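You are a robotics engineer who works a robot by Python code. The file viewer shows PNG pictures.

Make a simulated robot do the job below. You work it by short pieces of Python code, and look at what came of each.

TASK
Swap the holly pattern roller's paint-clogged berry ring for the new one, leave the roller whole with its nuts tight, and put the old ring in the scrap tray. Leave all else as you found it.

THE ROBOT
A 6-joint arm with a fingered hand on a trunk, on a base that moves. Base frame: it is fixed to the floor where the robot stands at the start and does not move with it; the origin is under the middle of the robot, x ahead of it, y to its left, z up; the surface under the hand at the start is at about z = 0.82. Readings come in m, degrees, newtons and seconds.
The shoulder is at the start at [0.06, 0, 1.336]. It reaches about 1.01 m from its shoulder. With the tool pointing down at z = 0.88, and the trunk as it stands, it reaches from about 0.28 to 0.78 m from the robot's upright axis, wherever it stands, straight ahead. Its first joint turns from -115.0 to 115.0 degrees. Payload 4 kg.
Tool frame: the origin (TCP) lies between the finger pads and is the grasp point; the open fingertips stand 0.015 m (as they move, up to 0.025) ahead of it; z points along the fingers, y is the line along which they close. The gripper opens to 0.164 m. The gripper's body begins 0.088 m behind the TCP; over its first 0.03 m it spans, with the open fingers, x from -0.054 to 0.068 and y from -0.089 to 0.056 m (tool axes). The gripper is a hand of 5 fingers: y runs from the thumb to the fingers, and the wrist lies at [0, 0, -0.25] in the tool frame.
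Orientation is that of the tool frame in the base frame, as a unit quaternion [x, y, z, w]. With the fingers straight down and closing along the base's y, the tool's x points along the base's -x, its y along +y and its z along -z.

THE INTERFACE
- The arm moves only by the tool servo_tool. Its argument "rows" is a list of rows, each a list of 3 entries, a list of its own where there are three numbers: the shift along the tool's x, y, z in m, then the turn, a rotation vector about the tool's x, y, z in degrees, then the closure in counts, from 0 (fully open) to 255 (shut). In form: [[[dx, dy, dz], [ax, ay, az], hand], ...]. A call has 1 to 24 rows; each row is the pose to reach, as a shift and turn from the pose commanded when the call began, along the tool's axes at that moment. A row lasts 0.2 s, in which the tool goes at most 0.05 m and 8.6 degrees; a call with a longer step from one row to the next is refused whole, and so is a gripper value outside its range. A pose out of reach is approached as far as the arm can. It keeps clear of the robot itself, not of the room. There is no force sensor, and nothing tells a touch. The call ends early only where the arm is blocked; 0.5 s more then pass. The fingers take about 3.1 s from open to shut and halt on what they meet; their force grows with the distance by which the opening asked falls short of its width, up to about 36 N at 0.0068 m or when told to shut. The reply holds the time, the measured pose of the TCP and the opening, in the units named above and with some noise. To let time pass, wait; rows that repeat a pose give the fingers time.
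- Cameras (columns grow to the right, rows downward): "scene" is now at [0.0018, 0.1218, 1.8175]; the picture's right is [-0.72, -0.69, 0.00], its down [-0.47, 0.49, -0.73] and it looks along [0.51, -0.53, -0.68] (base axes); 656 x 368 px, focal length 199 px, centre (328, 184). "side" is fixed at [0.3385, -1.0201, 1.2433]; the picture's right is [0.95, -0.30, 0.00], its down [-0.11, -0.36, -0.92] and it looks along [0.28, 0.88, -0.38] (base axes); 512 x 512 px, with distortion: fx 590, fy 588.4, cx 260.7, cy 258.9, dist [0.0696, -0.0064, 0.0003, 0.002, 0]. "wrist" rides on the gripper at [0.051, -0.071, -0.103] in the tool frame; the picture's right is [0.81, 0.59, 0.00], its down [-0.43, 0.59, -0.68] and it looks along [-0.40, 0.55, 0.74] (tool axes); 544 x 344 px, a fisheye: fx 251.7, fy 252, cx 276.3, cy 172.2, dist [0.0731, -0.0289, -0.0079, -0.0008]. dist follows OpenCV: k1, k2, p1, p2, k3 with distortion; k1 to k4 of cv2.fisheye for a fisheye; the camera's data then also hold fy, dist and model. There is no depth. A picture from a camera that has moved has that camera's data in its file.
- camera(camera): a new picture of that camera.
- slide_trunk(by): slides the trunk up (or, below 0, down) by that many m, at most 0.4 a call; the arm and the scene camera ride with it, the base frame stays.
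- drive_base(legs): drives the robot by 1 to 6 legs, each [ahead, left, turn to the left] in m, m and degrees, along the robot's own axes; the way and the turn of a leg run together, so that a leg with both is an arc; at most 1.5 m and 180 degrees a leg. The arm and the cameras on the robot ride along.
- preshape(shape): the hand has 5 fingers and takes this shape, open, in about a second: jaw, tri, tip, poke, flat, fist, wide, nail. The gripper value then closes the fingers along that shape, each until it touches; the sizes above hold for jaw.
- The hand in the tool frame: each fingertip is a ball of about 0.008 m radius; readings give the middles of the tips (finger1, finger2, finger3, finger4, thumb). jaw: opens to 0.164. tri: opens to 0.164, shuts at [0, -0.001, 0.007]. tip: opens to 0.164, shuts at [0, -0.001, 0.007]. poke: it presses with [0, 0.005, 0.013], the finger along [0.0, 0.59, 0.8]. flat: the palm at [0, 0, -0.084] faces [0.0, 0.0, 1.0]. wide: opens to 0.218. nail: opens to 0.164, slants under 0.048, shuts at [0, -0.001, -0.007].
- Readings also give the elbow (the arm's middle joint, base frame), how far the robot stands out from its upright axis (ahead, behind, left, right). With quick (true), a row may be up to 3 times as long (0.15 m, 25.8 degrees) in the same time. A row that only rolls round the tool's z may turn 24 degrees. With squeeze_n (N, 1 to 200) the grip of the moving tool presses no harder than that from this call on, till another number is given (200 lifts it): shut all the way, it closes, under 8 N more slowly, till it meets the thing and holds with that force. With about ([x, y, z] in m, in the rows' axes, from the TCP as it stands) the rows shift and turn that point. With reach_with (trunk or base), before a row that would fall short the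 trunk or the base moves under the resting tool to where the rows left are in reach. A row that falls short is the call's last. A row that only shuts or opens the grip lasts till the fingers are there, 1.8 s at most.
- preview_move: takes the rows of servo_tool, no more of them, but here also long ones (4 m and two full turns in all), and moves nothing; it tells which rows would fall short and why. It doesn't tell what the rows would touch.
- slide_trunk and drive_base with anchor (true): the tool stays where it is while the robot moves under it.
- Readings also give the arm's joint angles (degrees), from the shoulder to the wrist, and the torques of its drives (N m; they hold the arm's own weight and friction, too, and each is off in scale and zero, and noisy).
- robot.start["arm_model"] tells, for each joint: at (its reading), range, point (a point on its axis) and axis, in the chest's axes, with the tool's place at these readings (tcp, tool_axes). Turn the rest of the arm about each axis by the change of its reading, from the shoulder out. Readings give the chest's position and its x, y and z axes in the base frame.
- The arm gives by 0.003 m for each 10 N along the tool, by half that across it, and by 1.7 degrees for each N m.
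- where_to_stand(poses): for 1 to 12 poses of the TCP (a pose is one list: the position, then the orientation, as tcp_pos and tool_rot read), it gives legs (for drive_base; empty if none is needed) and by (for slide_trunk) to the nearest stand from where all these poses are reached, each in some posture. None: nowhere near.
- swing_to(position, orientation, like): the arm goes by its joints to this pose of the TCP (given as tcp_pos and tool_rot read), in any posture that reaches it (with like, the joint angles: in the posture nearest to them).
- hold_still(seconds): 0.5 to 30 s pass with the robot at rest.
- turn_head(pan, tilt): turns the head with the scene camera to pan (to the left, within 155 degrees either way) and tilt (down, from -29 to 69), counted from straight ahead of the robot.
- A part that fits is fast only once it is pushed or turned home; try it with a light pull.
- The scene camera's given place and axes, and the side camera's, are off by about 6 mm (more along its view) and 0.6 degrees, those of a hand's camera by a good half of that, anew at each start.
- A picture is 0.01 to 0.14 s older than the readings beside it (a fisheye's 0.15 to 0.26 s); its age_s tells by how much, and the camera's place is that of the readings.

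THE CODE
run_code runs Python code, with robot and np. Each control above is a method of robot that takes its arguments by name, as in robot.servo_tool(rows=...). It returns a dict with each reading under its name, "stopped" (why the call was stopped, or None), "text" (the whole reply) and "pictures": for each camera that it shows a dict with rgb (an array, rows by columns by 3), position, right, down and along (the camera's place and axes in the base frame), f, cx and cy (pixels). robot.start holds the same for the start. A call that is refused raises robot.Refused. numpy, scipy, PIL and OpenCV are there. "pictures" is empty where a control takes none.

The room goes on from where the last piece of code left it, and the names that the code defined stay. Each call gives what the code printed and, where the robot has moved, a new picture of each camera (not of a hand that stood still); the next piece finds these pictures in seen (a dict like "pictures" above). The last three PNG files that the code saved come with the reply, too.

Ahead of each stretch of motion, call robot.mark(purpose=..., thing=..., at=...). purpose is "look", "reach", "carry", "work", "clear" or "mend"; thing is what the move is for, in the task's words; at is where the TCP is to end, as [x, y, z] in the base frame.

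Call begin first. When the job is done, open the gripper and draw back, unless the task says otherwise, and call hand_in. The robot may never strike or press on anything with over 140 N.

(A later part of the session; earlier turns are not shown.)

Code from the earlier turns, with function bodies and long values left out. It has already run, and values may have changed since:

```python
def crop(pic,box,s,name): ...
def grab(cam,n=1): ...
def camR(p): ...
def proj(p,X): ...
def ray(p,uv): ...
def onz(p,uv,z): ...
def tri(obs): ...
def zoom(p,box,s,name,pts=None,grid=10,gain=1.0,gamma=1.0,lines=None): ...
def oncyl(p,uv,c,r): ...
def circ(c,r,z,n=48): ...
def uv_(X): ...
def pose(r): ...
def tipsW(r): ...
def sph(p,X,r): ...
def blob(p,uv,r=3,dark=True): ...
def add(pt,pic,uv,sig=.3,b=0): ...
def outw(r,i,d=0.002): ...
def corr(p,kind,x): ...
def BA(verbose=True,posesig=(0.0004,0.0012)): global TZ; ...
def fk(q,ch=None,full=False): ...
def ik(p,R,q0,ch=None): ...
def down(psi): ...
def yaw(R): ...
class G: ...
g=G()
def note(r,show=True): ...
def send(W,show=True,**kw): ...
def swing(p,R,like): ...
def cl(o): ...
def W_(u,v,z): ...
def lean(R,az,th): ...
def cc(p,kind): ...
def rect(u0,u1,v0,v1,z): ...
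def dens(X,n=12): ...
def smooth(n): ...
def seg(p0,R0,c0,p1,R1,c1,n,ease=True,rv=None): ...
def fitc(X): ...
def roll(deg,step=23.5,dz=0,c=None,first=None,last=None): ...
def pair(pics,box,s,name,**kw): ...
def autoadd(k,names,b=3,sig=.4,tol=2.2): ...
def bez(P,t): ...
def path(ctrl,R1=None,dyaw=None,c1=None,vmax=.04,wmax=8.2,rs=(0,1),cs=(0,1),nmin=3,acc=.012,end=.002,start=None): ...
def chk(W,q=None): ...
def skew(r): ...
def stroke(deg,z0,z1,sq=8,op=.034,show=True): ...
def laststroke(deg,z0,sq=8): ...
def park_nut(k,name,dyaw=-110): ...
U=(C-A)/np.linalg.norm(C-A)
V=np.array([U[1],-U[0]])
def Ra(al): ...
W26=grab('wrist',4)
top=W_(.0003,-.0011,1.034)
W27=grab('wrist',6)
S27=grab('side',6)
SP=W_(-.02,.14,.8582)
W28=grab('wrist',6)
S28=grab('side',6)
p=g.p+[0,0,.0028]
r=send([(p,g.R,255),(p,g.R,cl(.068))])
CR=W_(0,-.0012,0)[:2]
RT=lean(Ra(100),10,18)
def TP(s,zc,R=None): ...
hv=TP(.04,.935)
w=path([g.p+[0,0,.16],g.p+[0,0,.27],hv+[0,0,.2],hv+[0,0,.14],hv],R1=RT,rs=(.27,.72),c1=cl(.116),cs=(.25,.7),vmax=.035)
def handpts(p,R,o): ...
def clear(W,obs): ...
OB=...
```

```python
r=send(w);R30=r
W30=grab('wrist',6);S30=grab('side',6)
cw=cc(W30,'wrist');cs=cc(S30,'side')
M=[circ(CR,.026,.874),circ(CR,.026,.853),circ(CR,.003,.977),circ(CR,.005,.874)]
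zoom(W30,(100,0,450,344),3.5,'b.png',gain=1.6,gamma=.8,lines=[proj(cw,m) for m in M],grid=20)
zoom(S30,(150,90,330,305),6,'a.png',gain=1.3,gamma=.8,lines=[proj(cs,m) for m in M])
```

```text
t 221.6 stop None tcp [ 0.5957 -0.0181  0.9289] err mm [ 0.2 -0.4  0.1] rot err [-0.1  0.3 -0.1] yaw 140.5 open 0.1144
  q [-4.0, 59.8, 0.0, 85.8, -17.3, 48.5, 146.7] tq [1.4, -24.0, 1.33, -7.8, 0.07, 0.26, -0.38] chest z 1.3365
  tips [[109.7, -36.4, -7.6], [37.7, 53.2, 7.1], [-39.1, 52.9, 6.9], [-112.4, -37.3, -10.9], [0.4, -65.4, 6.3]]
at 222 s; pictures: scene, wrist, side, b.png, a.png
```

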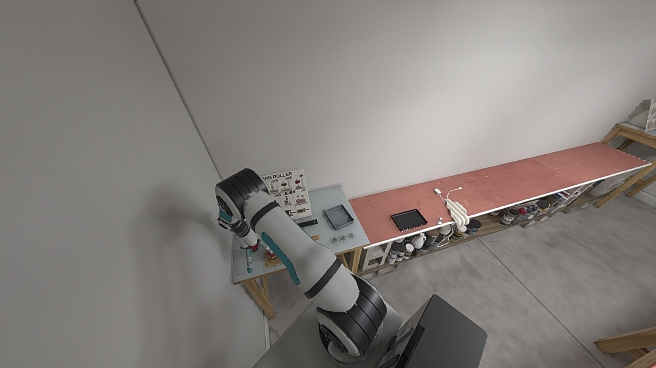

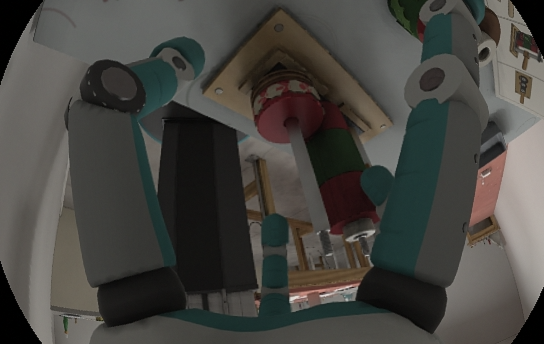

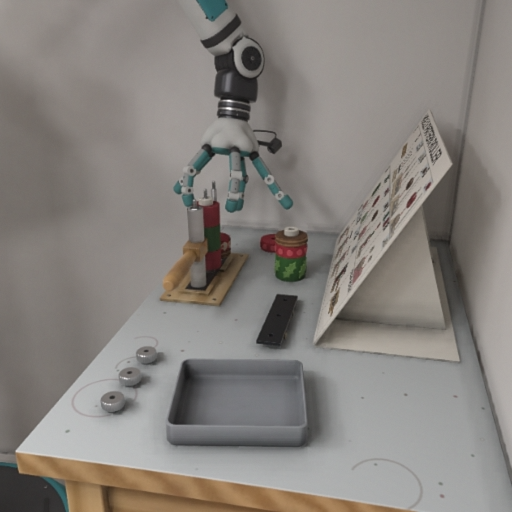

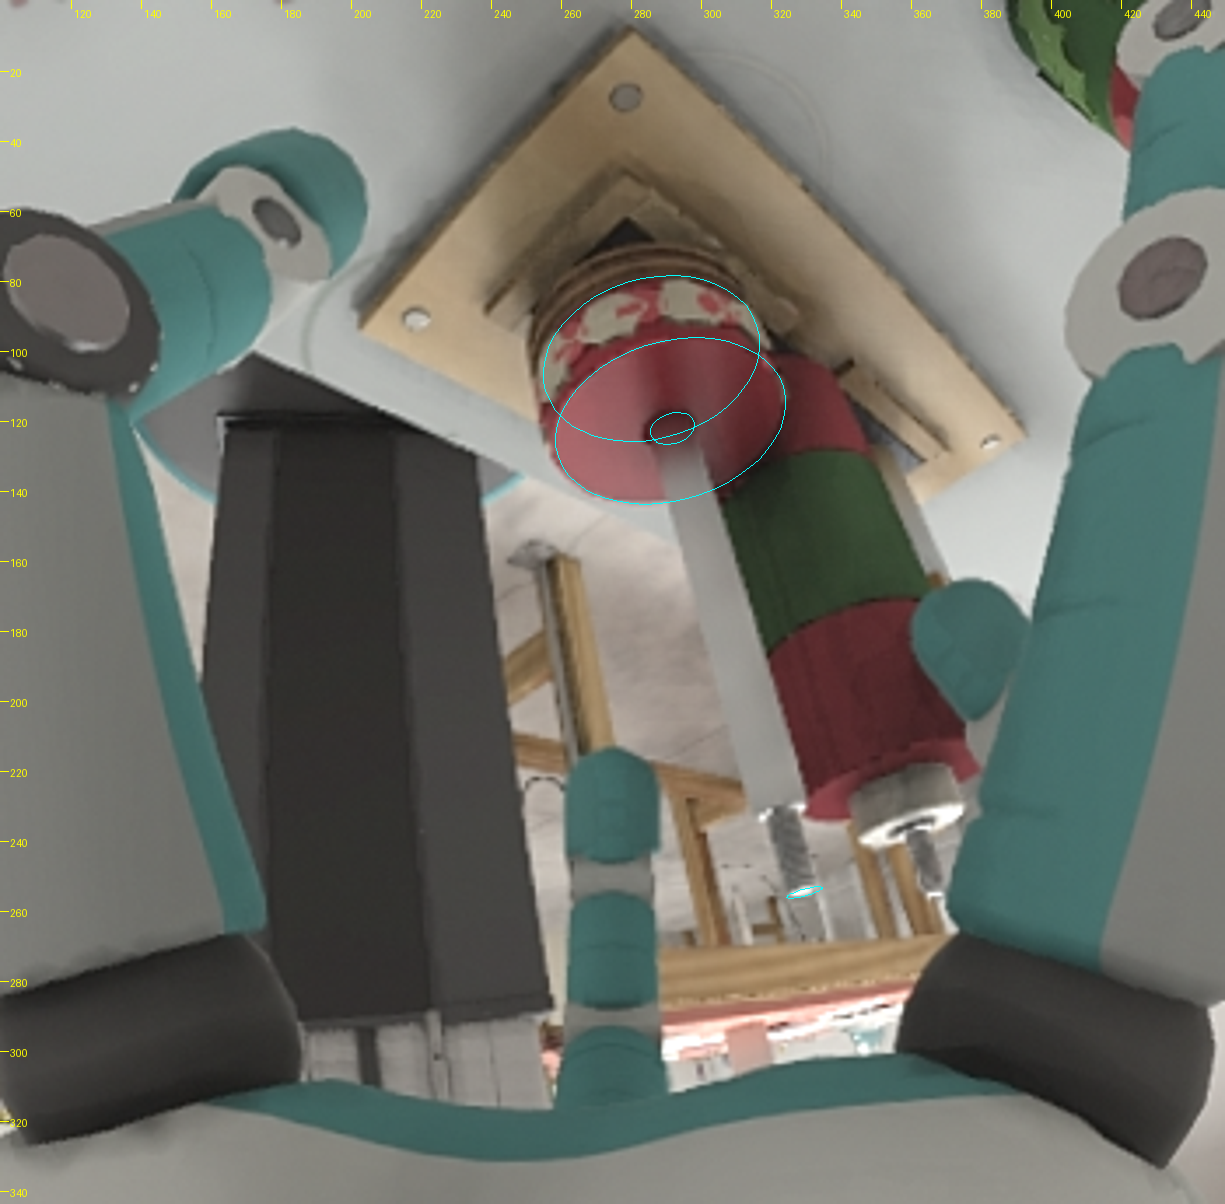

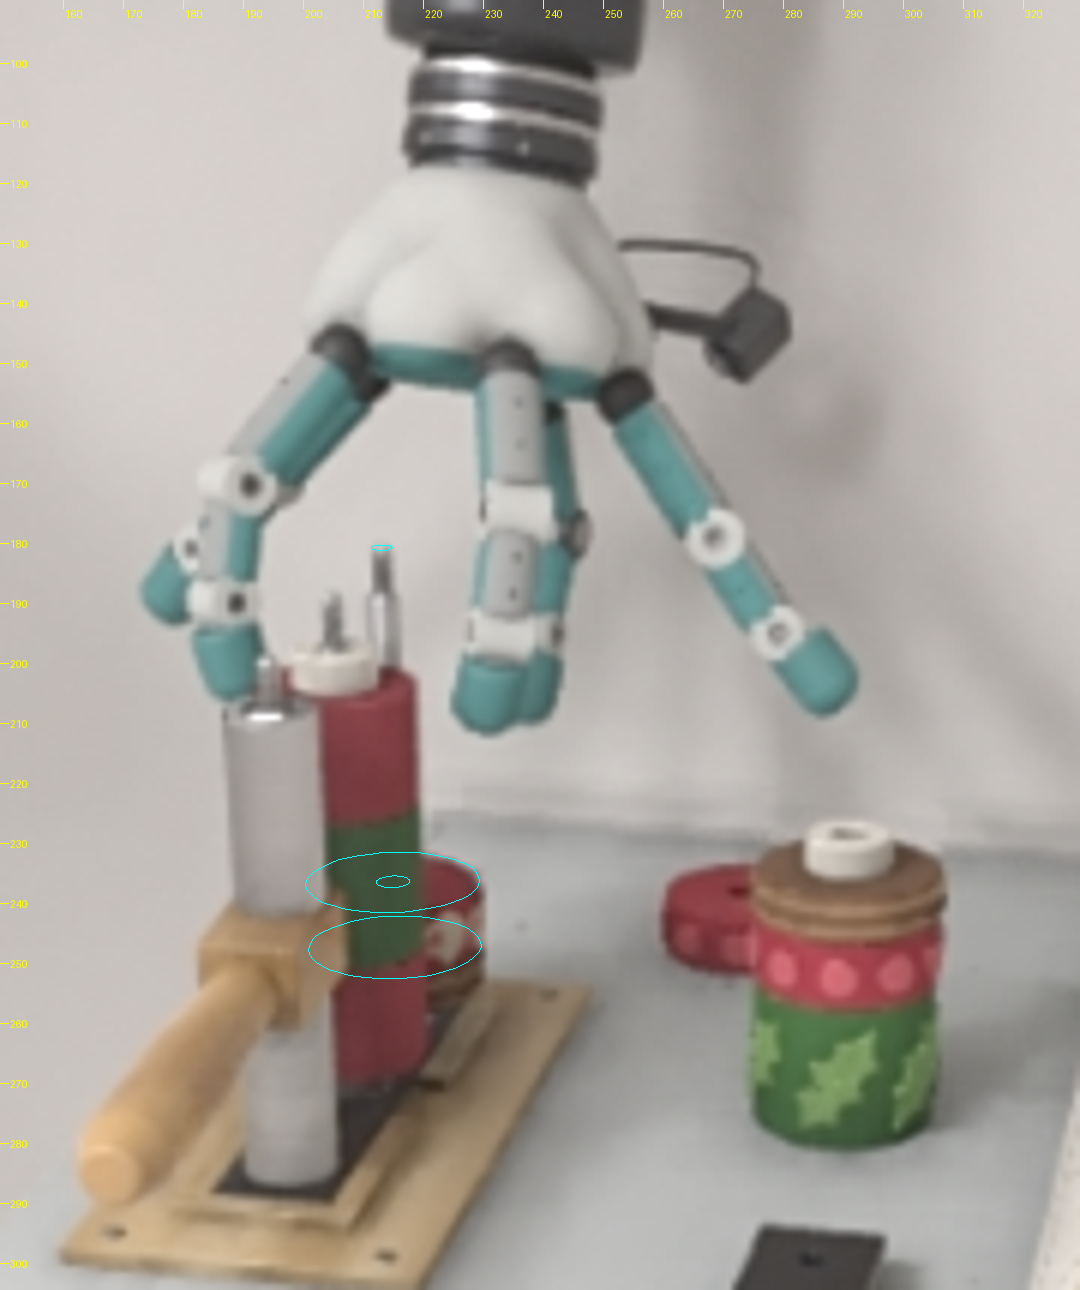

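```python
ZC=.8665
w=path([TP(.04,ZC)],vmax=.016,acc=.007)
w+=[(TP(.04,ZC),RT,cl(.106)),(TP(.04,ZC),RT,cl(.099))]
r=send(w,squeeze_n=6);R31=r
W31=grab('wrist',6);S31=grab('side',6)
zoom(W31,(170,60,450,344),4,'b.png',gain=1.9,gamma=.7,lines=[sph(cc(W31,'wrist'),X,.008) for X in tipsW(r)],grid=20)
zoom(S31,(160,150,310,305),8,'a.png',gain=1.4,gamma=.8)
print([np.round(np.r_[uv_(X),X[2]],4) for X in tipsW(r)])
```

```text
t 225.3 stop None tcp [ 0.595  -0.0175  0.8599] err mm [-0.5  0.2 -0.4] rot err [-0.1  0.3 -0.1] yaw 140.5 open 0.0949
  q [-4.0, 69.1, 0.0, 79.9, -18.2, 45.3, 148.1] tq [-0.08, -23.51, 1.61, -8.53, 0.19, 0.28, -0.41] chest z 1.3365
  tips [[109.6, -34.6, -7.1], [33.2, 44.0, 7.7], [-32.6, 44.7, 6.9], [-105.9, -34.2, -4.5], [0.4, -55.3, 7.3]]
[array([0.0548, 0.1192, 0.8555]), array([-0.0099,  0.0302,  0.8663]), array([ 0.0012, -0.0347,  0.8675]), array([ 0.0913, -0.0932,  0.8537]), array([0.0888, 0.0143, 0.8356])]
at 225 s; pictures: scene, wrist, side, b.png, a.png
```

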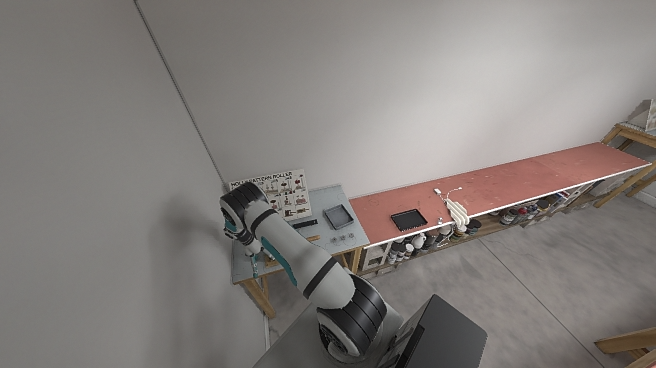

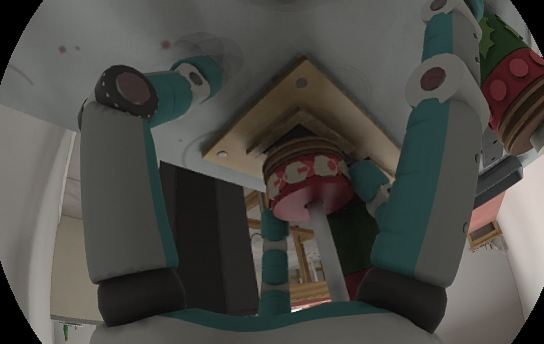

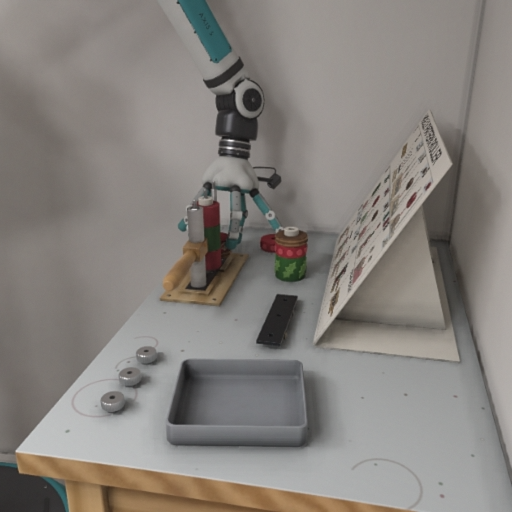

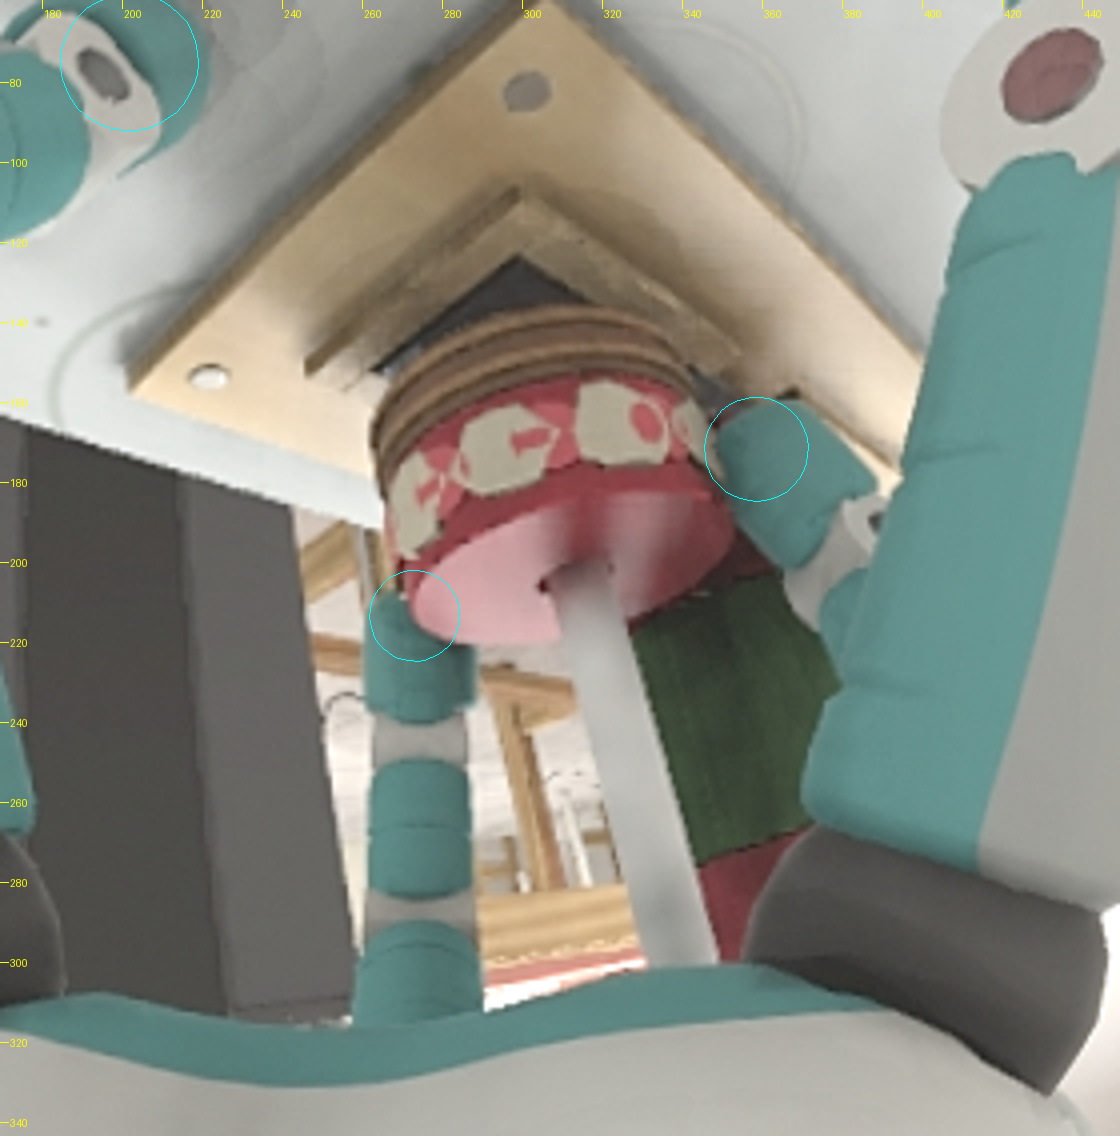

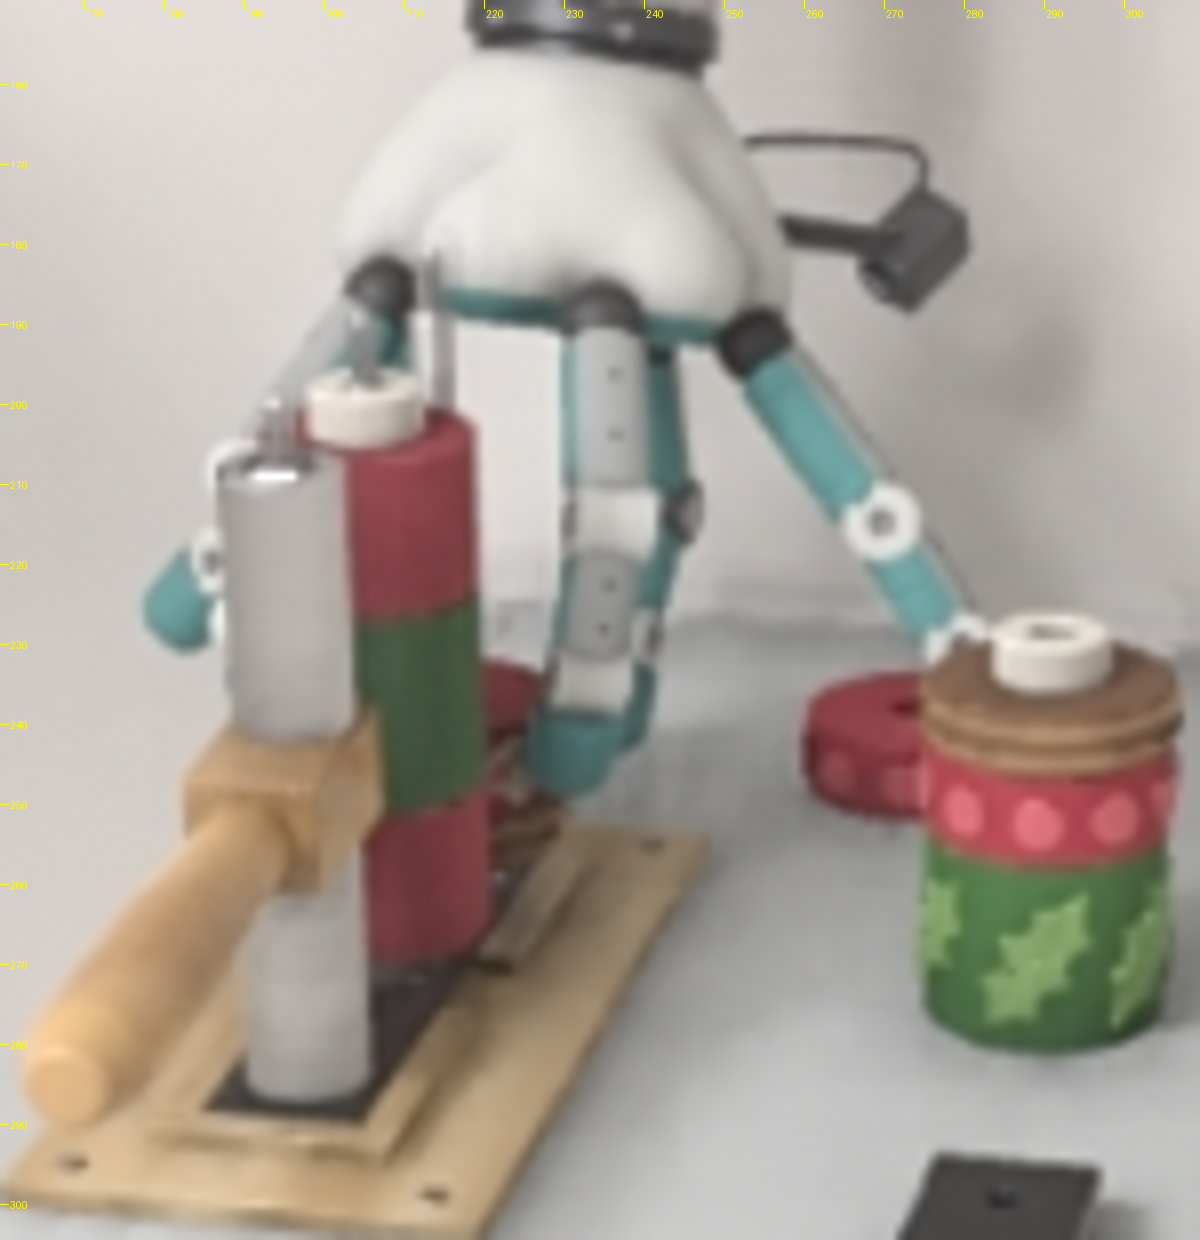

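```python
w=[(TP(.0375,ZC),RT,cl(.092)),(TP(.035,ZC),RT,cl(.085)),(TP(.035,ZC),RT,cl(.085))]
r=send(w,squeeze_n=6);R32=r
W32=grab('wrist',6);S32=grab('side',6)
pair([W31,W32],(220,100,420,320),3.6,'b.png',gain=1.9,gamma=.7)
pair([S31,S32],(160,160,260,305),7,'a.png',gain=1.4,gamma=.8)
print([np.round(np.r_[uv_(X),X[2]],4) for X in tipsW(r)],skew(r))
```

```text
t 226.4 stop None tcp [ 0.5922 -0.0203  0.8614] err mm [-0.3  1.1 -0.5] rot err [-0.1  0.3 -0.1] yaw 140.5 open 0.0841
  q [-3.7, 68.6, 0.0, 80.8, -18.5, 44.8, 148.1] tq [0.98, -23.83, 1.99, -8.31, -0.09, 0.24, -0.4] chest z 1.3365
  tips [[111.2, -35.9, -8.9], [30.6, 40.9, 6.9], [-31.3, 40.1, 7.1], [-111.3, -35.6, -8.7], [0.2, -49.1, 7.3]]
[array([0.0525, 0.1201, 0.8583]), array([-0.0101,  0.0271,  0.8676]), array([ 0.0014, -0.0337,  0.8673]), array([ 0.091 , -0.0991,  0.8588]), array([0.0792, 0.012 , 0.8391])] [ 0. -1.  2. -0.  0.]
at 226 s; pictures: scene, wrist, side, b.png, a.png
```

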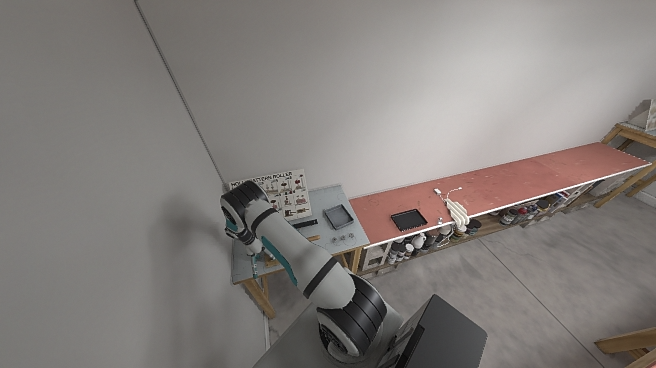

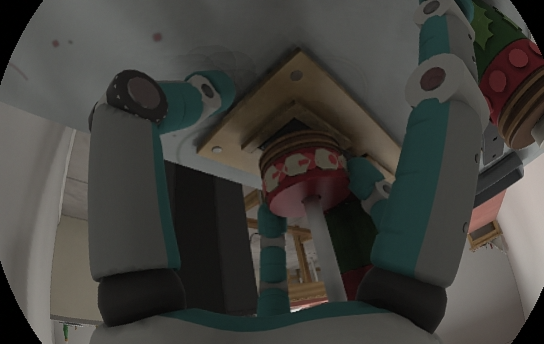

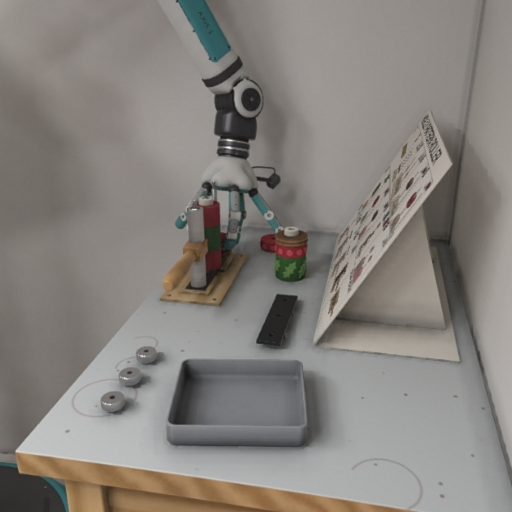

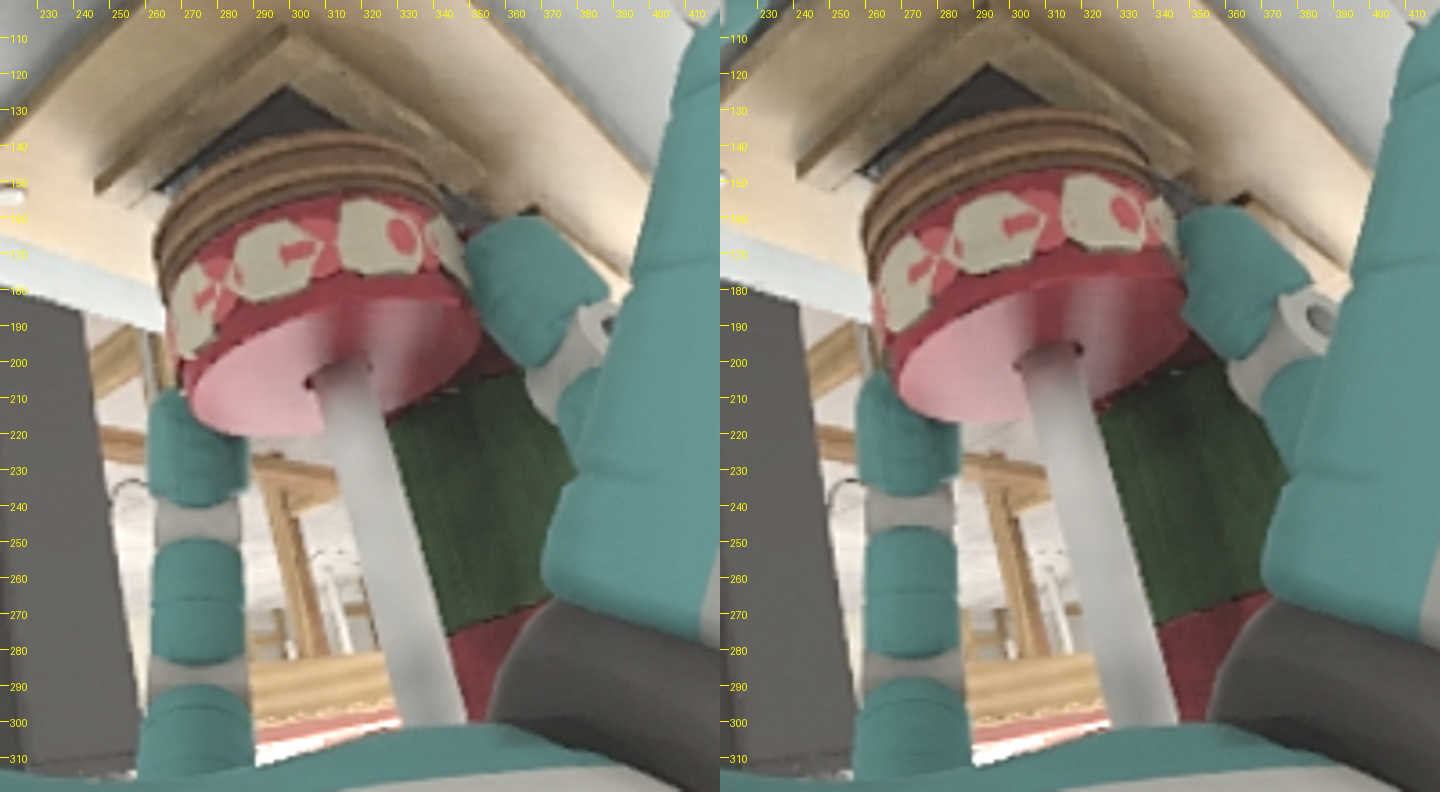

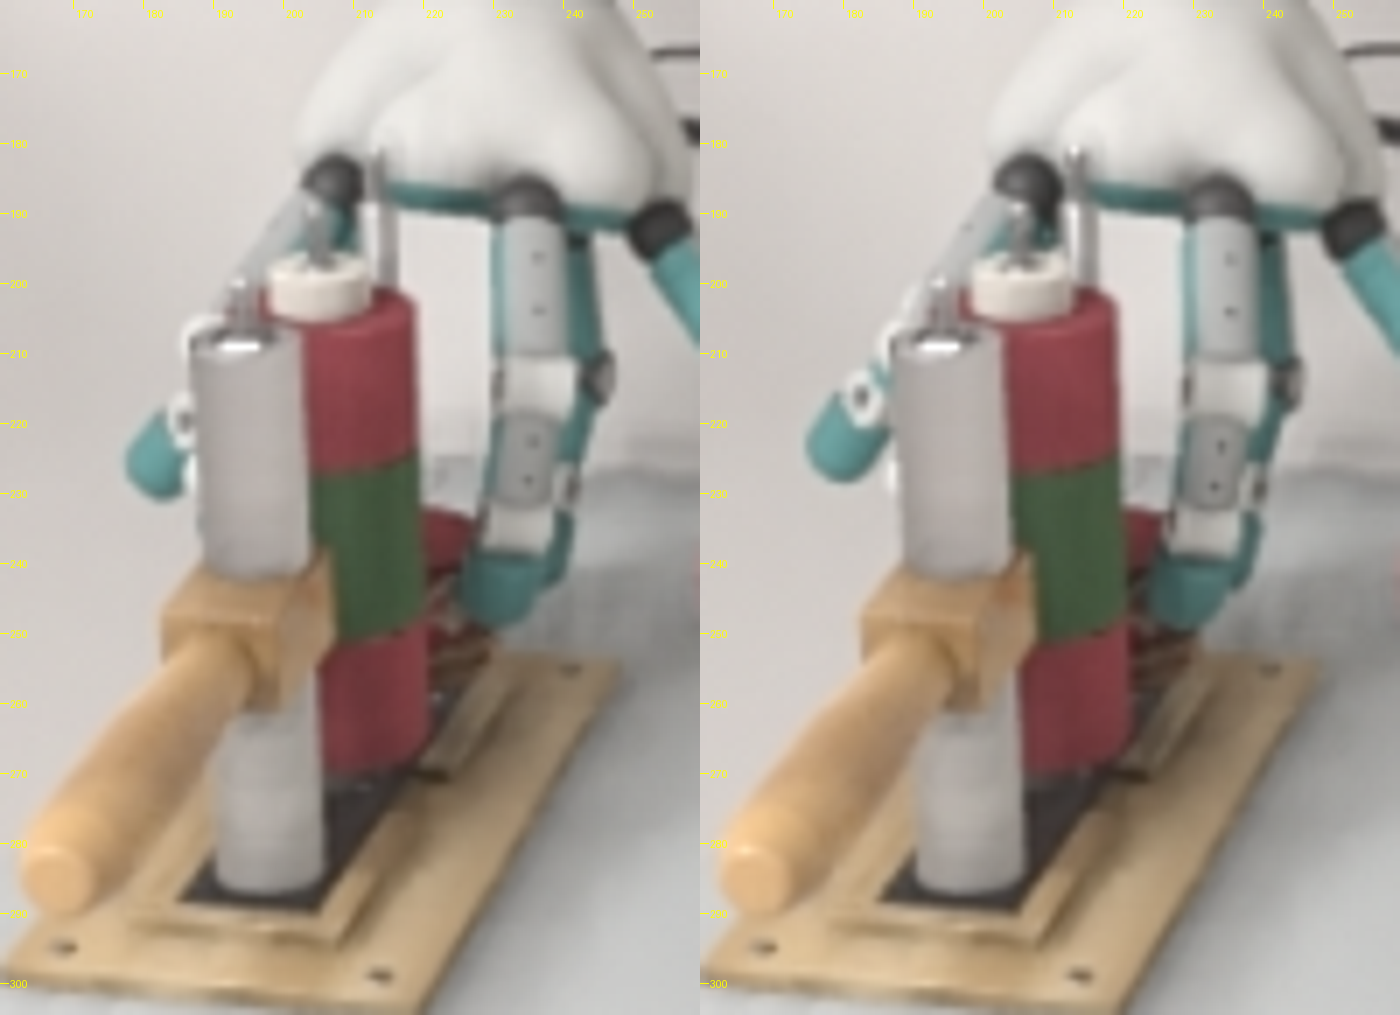

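```python
w=[(TP(.0335,ZC),RT,cl(.079))]*2
r=send(w,squeeze_n=7);print(skew(r))
robot.mark(purpose='carry',thing='clogged berry ring',at=list(map(float,W_(-.405,.12,.845))))
r=send([(TP(.0335,ZC+z),RT,cl(.079)) for z in (.002,.006,.012,.019,.024,.025)]);R33=r
W33=grab('wrist',6);S33=grab('side',6)
pair([W32,W33],(220,80,420,320),3.6,'b.png',gain=1.9,gamma=.7)
pair([S32,S33],(160,150,260,305),7,'a.png',gain=1.4,gamma=.8)
print([np.round(np.r_[uv_(X),X[2]],4) for X in tipsW(r)],skew(r))
```

```text
t 227.3 stop None tcp [ 0.5917 -0.0225  0.8621] err mm [ 0.1  0.  -0.2] rot err [-0.1  0.3 -0.1] yaw 140.5 open 0.0784
  q [-3.5, 68.4, 0.0, 81.2, -18.6, 44.7, 148.1] tq [0.5, -24.56, 1.72, -8.49, 0.14, 0.14, -0.4] chest z 1.3365
  tips [[110.4, -35.5, -8.7], [30.4, 39.0, 6.6], [-31.4, 38.7, 7.2], [-108.6, -35.1, -7.6], [-1.2, -43.8, 6.3]]
[ 0. -2.  3. -0. -2.]
t 229.0 stop None tcp [ 0.5902 -0.0224  0.8872] err mm [-1.4  0.1 -0.1] rot err [-0.   0.3 -0.1] yaw 140.5 open 0.0798
  q [-3.5, 64.9, 0.0, 83.6, -18.2, 45.6, 147.5] tq [0.75, -24.33, 1.62, -9.65, 0.01, 0.22, -0.28] chest z 1.3365
  tips [[113.6, -37.2, -10.9], [30.4, 39.0, 6.6], [-30.0, 39.3, 7.1], [-113.7, -37.2, -10.6], [-0.1, -47.9, 7.0]]
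[array([0.0511, 0.1221, 0.8856]), array([-0.0111,  0.0266,  0.893 ]), array([-0.0009, -0.033 ,  0.8928]), array([ 0.0907, -0.1017,  0.886 ]), array([0.0755, 0.0109, 0.8656])] [-0. -2.  1.  0. -0.]
at 229 s; pictures: scene, wrist, side, b.png, a.png
```

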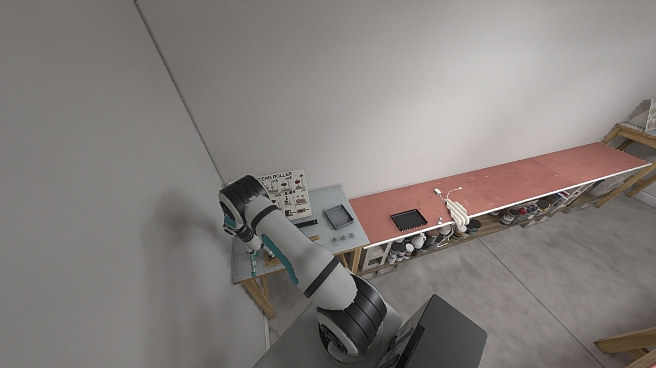

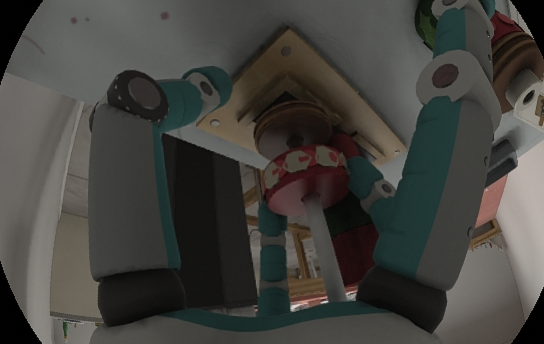

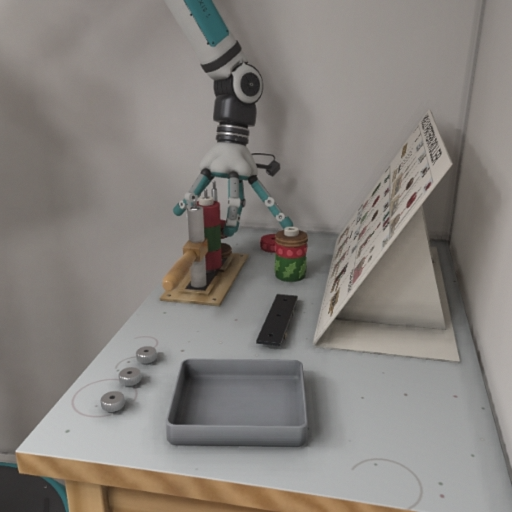

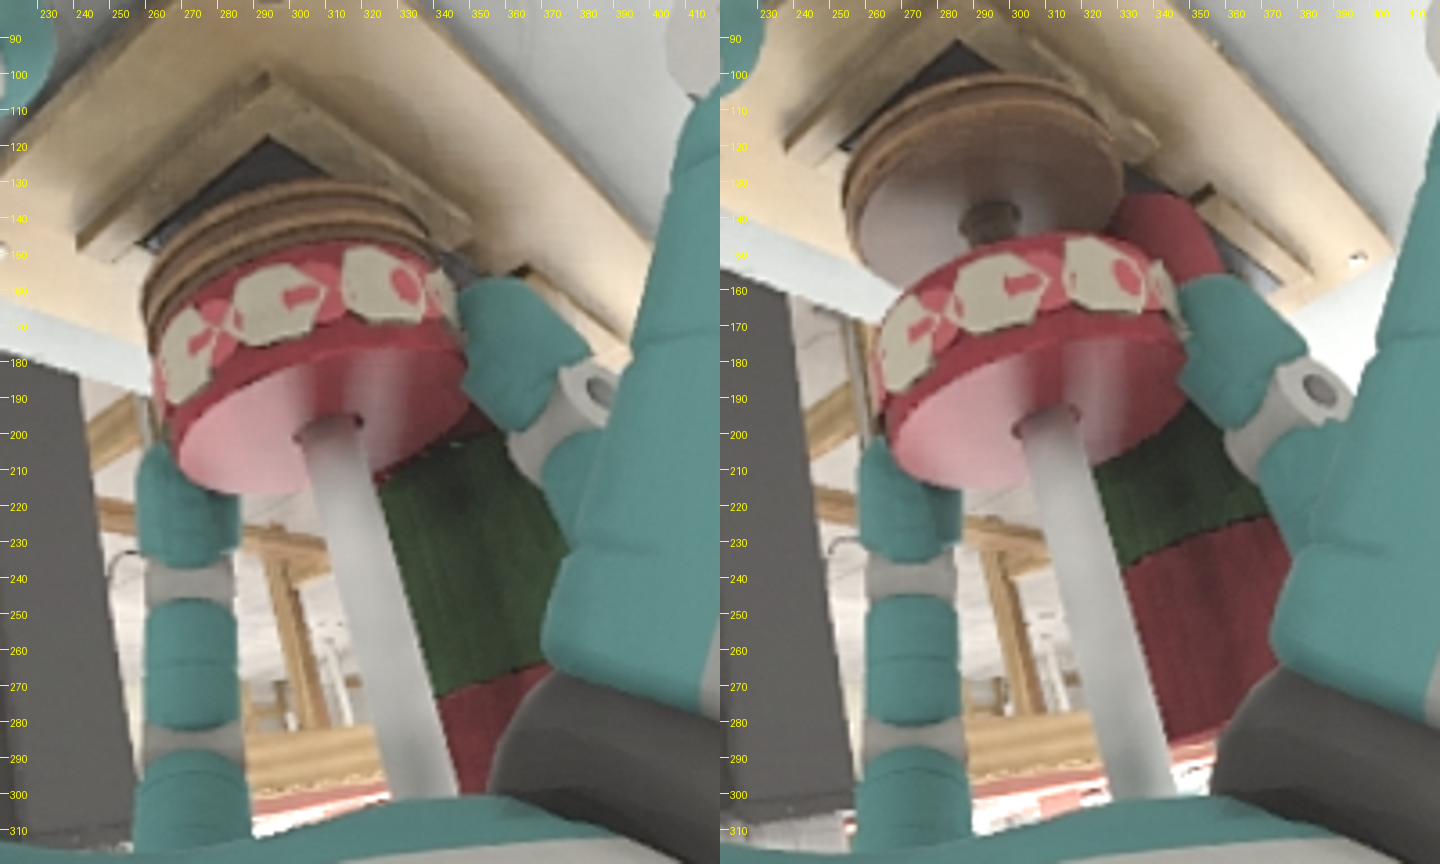

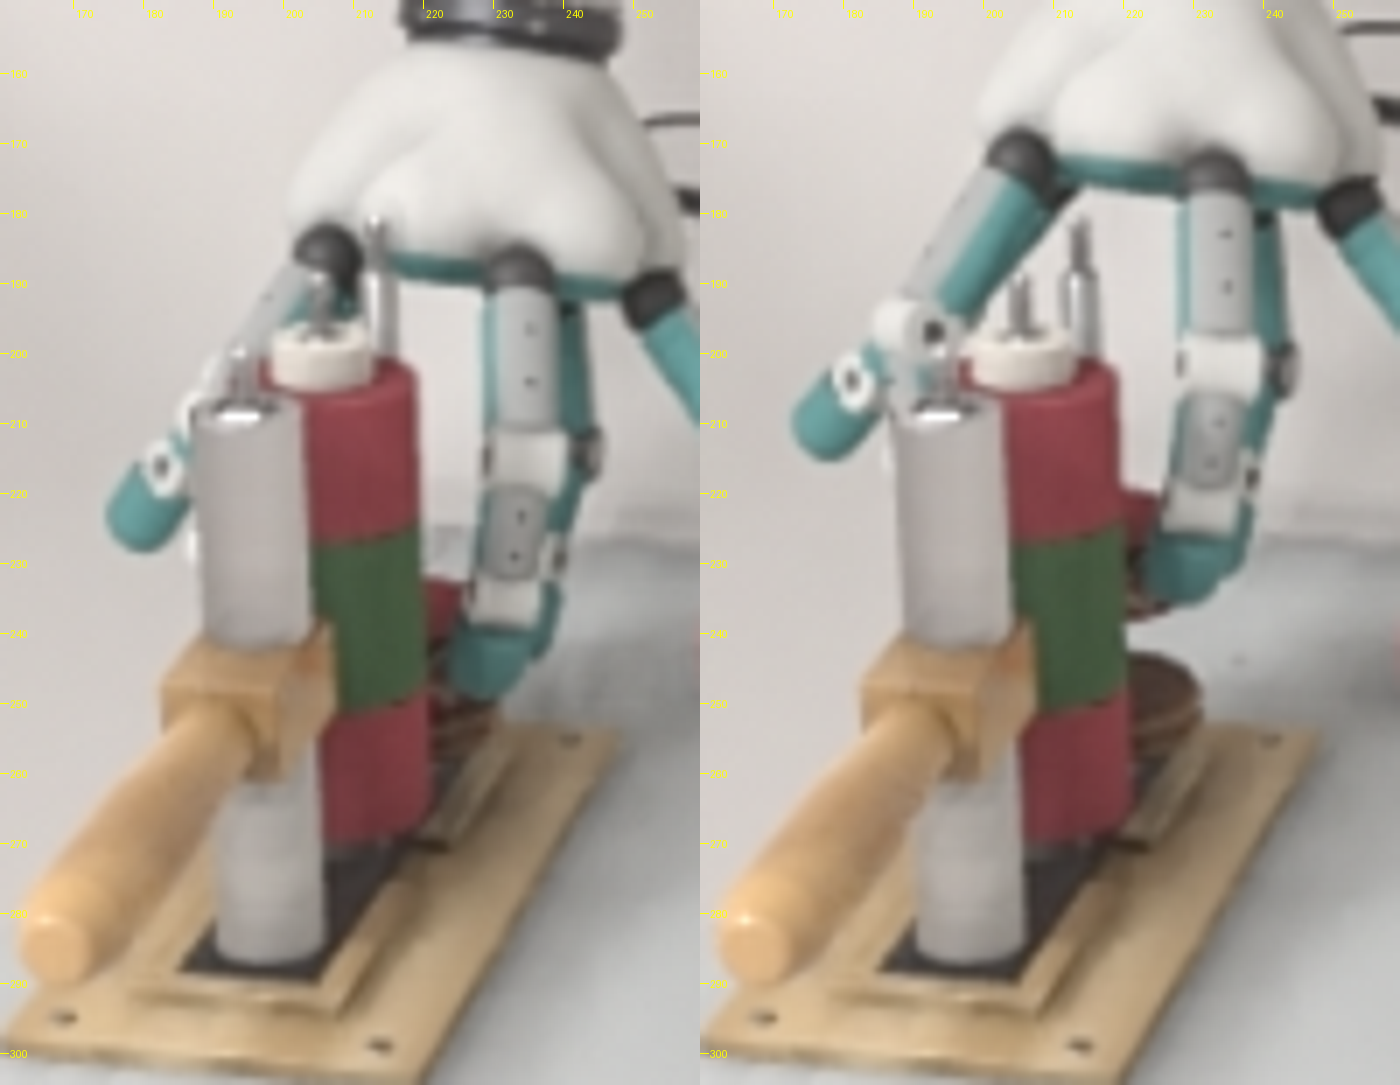

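```python
top=TP(.034,1.006)+np.r_[V*.0005,0]
r=send(path([top],vmax=.018,acc=.007));R34=r
W34=grab('wrist',6);S34=grab('side',6)
pair([W33,W34],(220,80,420,320),3.6,'b.png',gain=1.9,gamma=.7)
zoom(S34,(150,90,300,305),6,'a.png',gain=1.4,gamma=.8)
cs=cc(S34,'side')
for n,px in [('FL',(182,360)),('FR',(302,361)),('NR',(307,425)),('NL',(167,423))]:
    print(n,uv_(onz(cs,px,.845)))
print('rim z',oncyl(cs,(237,425),onz(cs,(237,445),.8195)[:2],1e-4)[0])
```

```text
t 231.4 stop None tcp [ 0.5914 -0.0217  1.0021] err mm [-0.9  0.7  0.4] rot err [-0.   0.3 -0.1] yaw 140.5 open 0.0791
  q [-3.6, 50.5, 0.0, 90.6, -16.3, 52.8, 144.6] tq [0.71, -22.2, 1.62, -9.63, 0.09, 0.43, -0.4] chest z 1.3365
  tips [[113.6, -37.2, -10.9], [30.7, 37.3, 5.7], [-28.5, 37.7, 6.1], [-113.7, -37.2, -10.6], [-0.1, -47.9, 7.0]]
FL [-0.3604  0.0582]
FR [-0.3324  0.2048]
NR [-0.4532  0.2271]
NL [-0.4798  0.0826]
rim z [ 0.4756 -0.5336  0.8452]
at 231 s; pictures: scene, wrist, side, b.png, a.png
```

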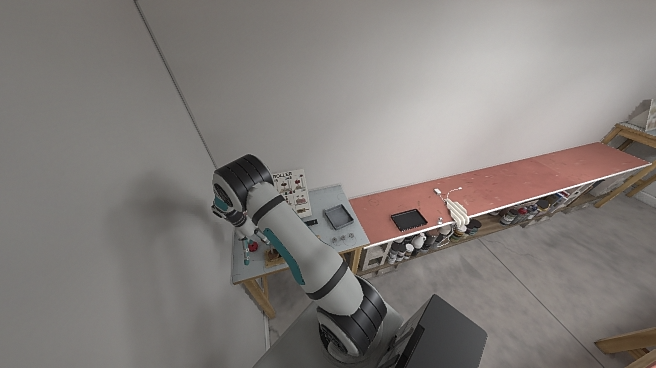

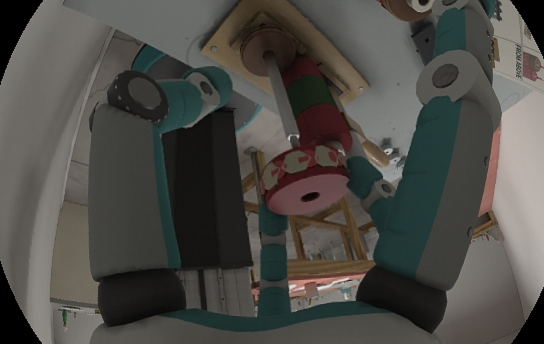

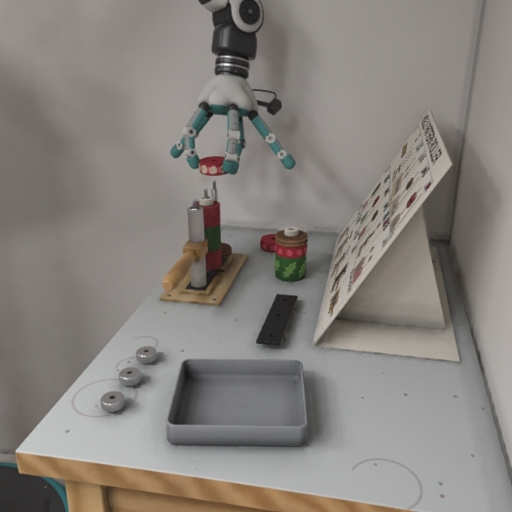

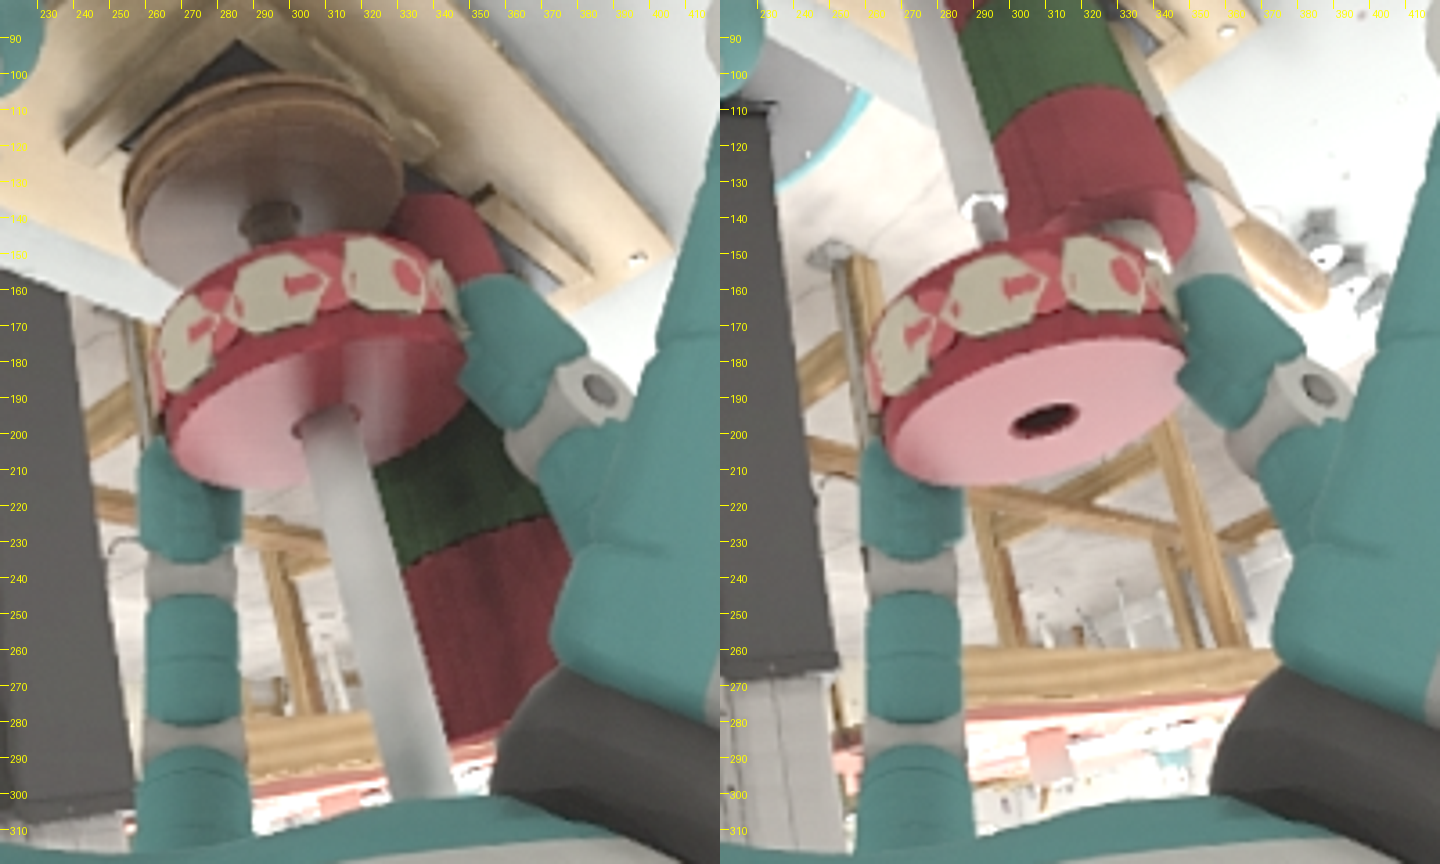

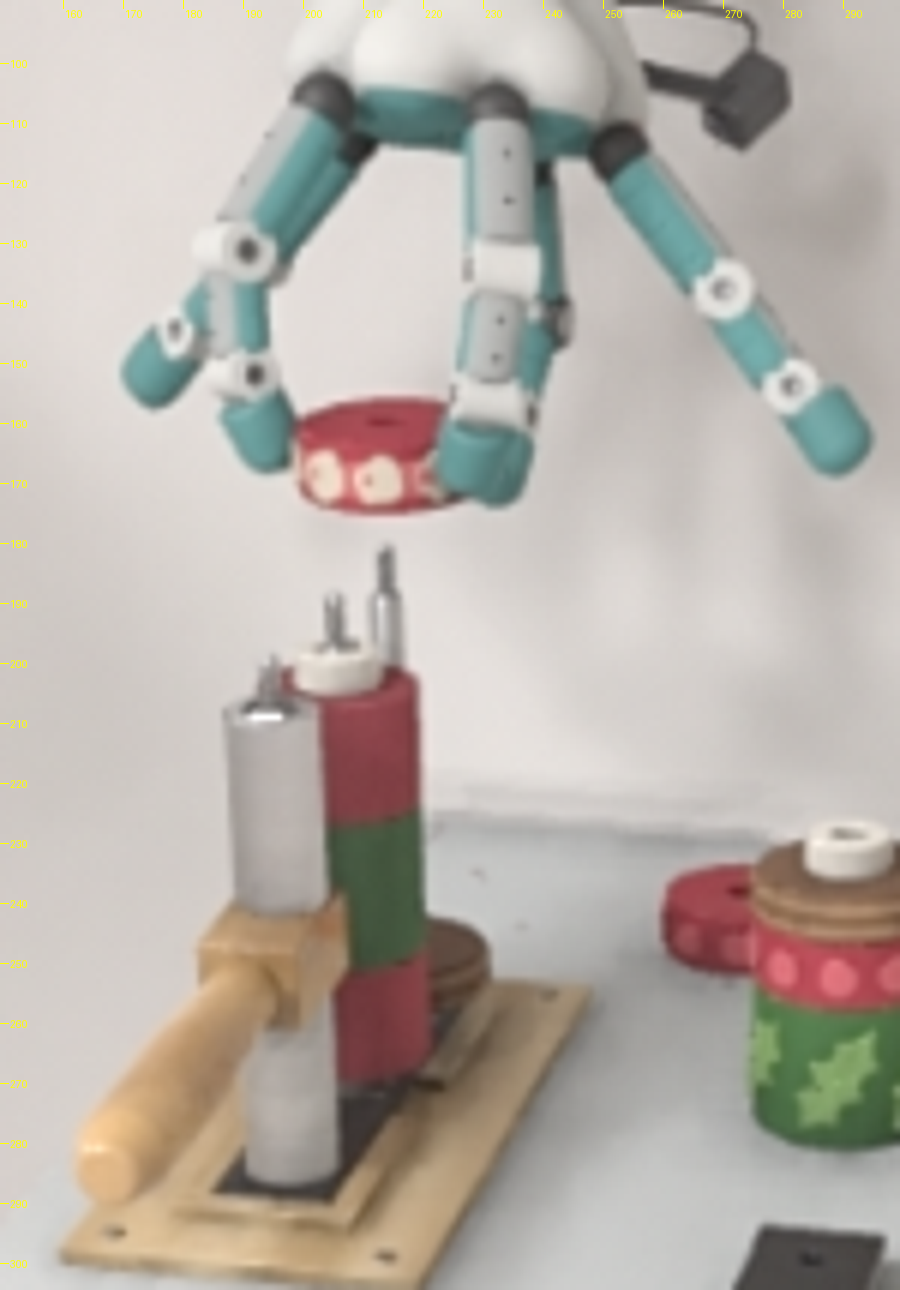

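```python
ty=np.array([np.cos(np.radians(79.3)),np.sin(np.radians(79.3))])
tc=np.array([-.4065,.143])+.005*ty
TR=W_(tc[0],tc[1],.845);RTR=Ra(-10.7)
robot.mark(purpose='carry',thing='clogged berry ring',at=list(map(float,TR)))
w=path([g.p+[0,0,.08],W_(-.15,.07,1.08),W_(-.38,.13,1.05),TR+[0,0,.2],TR+[0,0,.09],TR+[0,0,.006]],R1=RTR,rs=(.05,.78),vmax=.034,acc=.007)
w+=[(TR+[0,0,z],RTR,g.c) for z in (.003,0)]
print([np.round(np.r_[uv_(x[0]),x[0][2]],3).tolist() for x in w]);chk(w);clear(w,OB)
r=send(w);R35=r
W35=grab('wrist',4);S35=grab('side',6)
zoom(W35,(100,0,450,344),3,'b.png',gain=1.6,gamma=.8,grid=20)
zoom(S35,(130,270,350,470),5,'a.png',gain=1.3,gamma=.8)
```

```text
[[0.033, 0.005, 1.007], [0.03, 0.007, 1.018], [0.019, 0.01, 1.032], [-0.002, 0.017, 1.044], [-0.03, 0.027, 1.053], [-0.061, 0.036, 1.058], [-0.092, 0.046, 1.061], [-0.123, 0.056, 1.062], [-0.154, 0.066, 1.062], [-0.185, 0.076, 1.06], [-0.216, 0.085, 1.057], [-0.247, 0.095, 1.053], [-0.278, 0.105, 1.047], [-0.308, 0.114, 1.039], [-0.337, 0.124, 1.027], [-0.363, 0.132, 1.01], [-0.384, 0.14, 0.987], [-0.397, 0.144, 0.959], [-0.403, 0.147, 0.932], [-0.405, 0.147, 0.908], [-0.405, 0.148, 0.889], [-0.406, 0.148, 0.873], [-0.406, 0.148, 0.862], [-0.406, 0.148, 0.854], [-0.406, 0.148, 0.851], [-0.406, 0.148, 0.848], [-0.406, 0.148, 0.845]]
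rows 27 q min [ -4.  37.   0.  62. -20.  38. -29.] max [ 47.  78.   0. 103.  -0.  54. 145.] end [ 47.  78.   0.  62.  -0.  41. -29.]
{'rodC': 31, 'rodB': 46, 'inker': 54, 'spB': 51, 'A': 63, 'block': 124, 'stack': 96, 'new': 144, 'old': 110, 'table': 8, 'wall': 66, 'card': 12}
t 238.4 stop None tcp [ 0.5017 -0.475   0.8487] err mm [1.7 0.  3.7] rot err [-0.1 -0.4  0. ] yaw -108.8 open 0.0786
  q [47.2, 76.6, 0.0, 62.7, 0.4, 40.2, -28.7] tq [0.75, -23.03, 1.68, -8.46, 0.31, -0.27, -0.28] chest z 1.3364
  tips [[113.6, -37.2, -10.9], [29.2, 39.4, 6.5], [-29.7, 37.7, 6.2], [-113.7, -37.2, -10.6], [-0.1, -47.9, 7.0]]
at 238 s; pictures: scene, wrist, side, b.png, a.png
```

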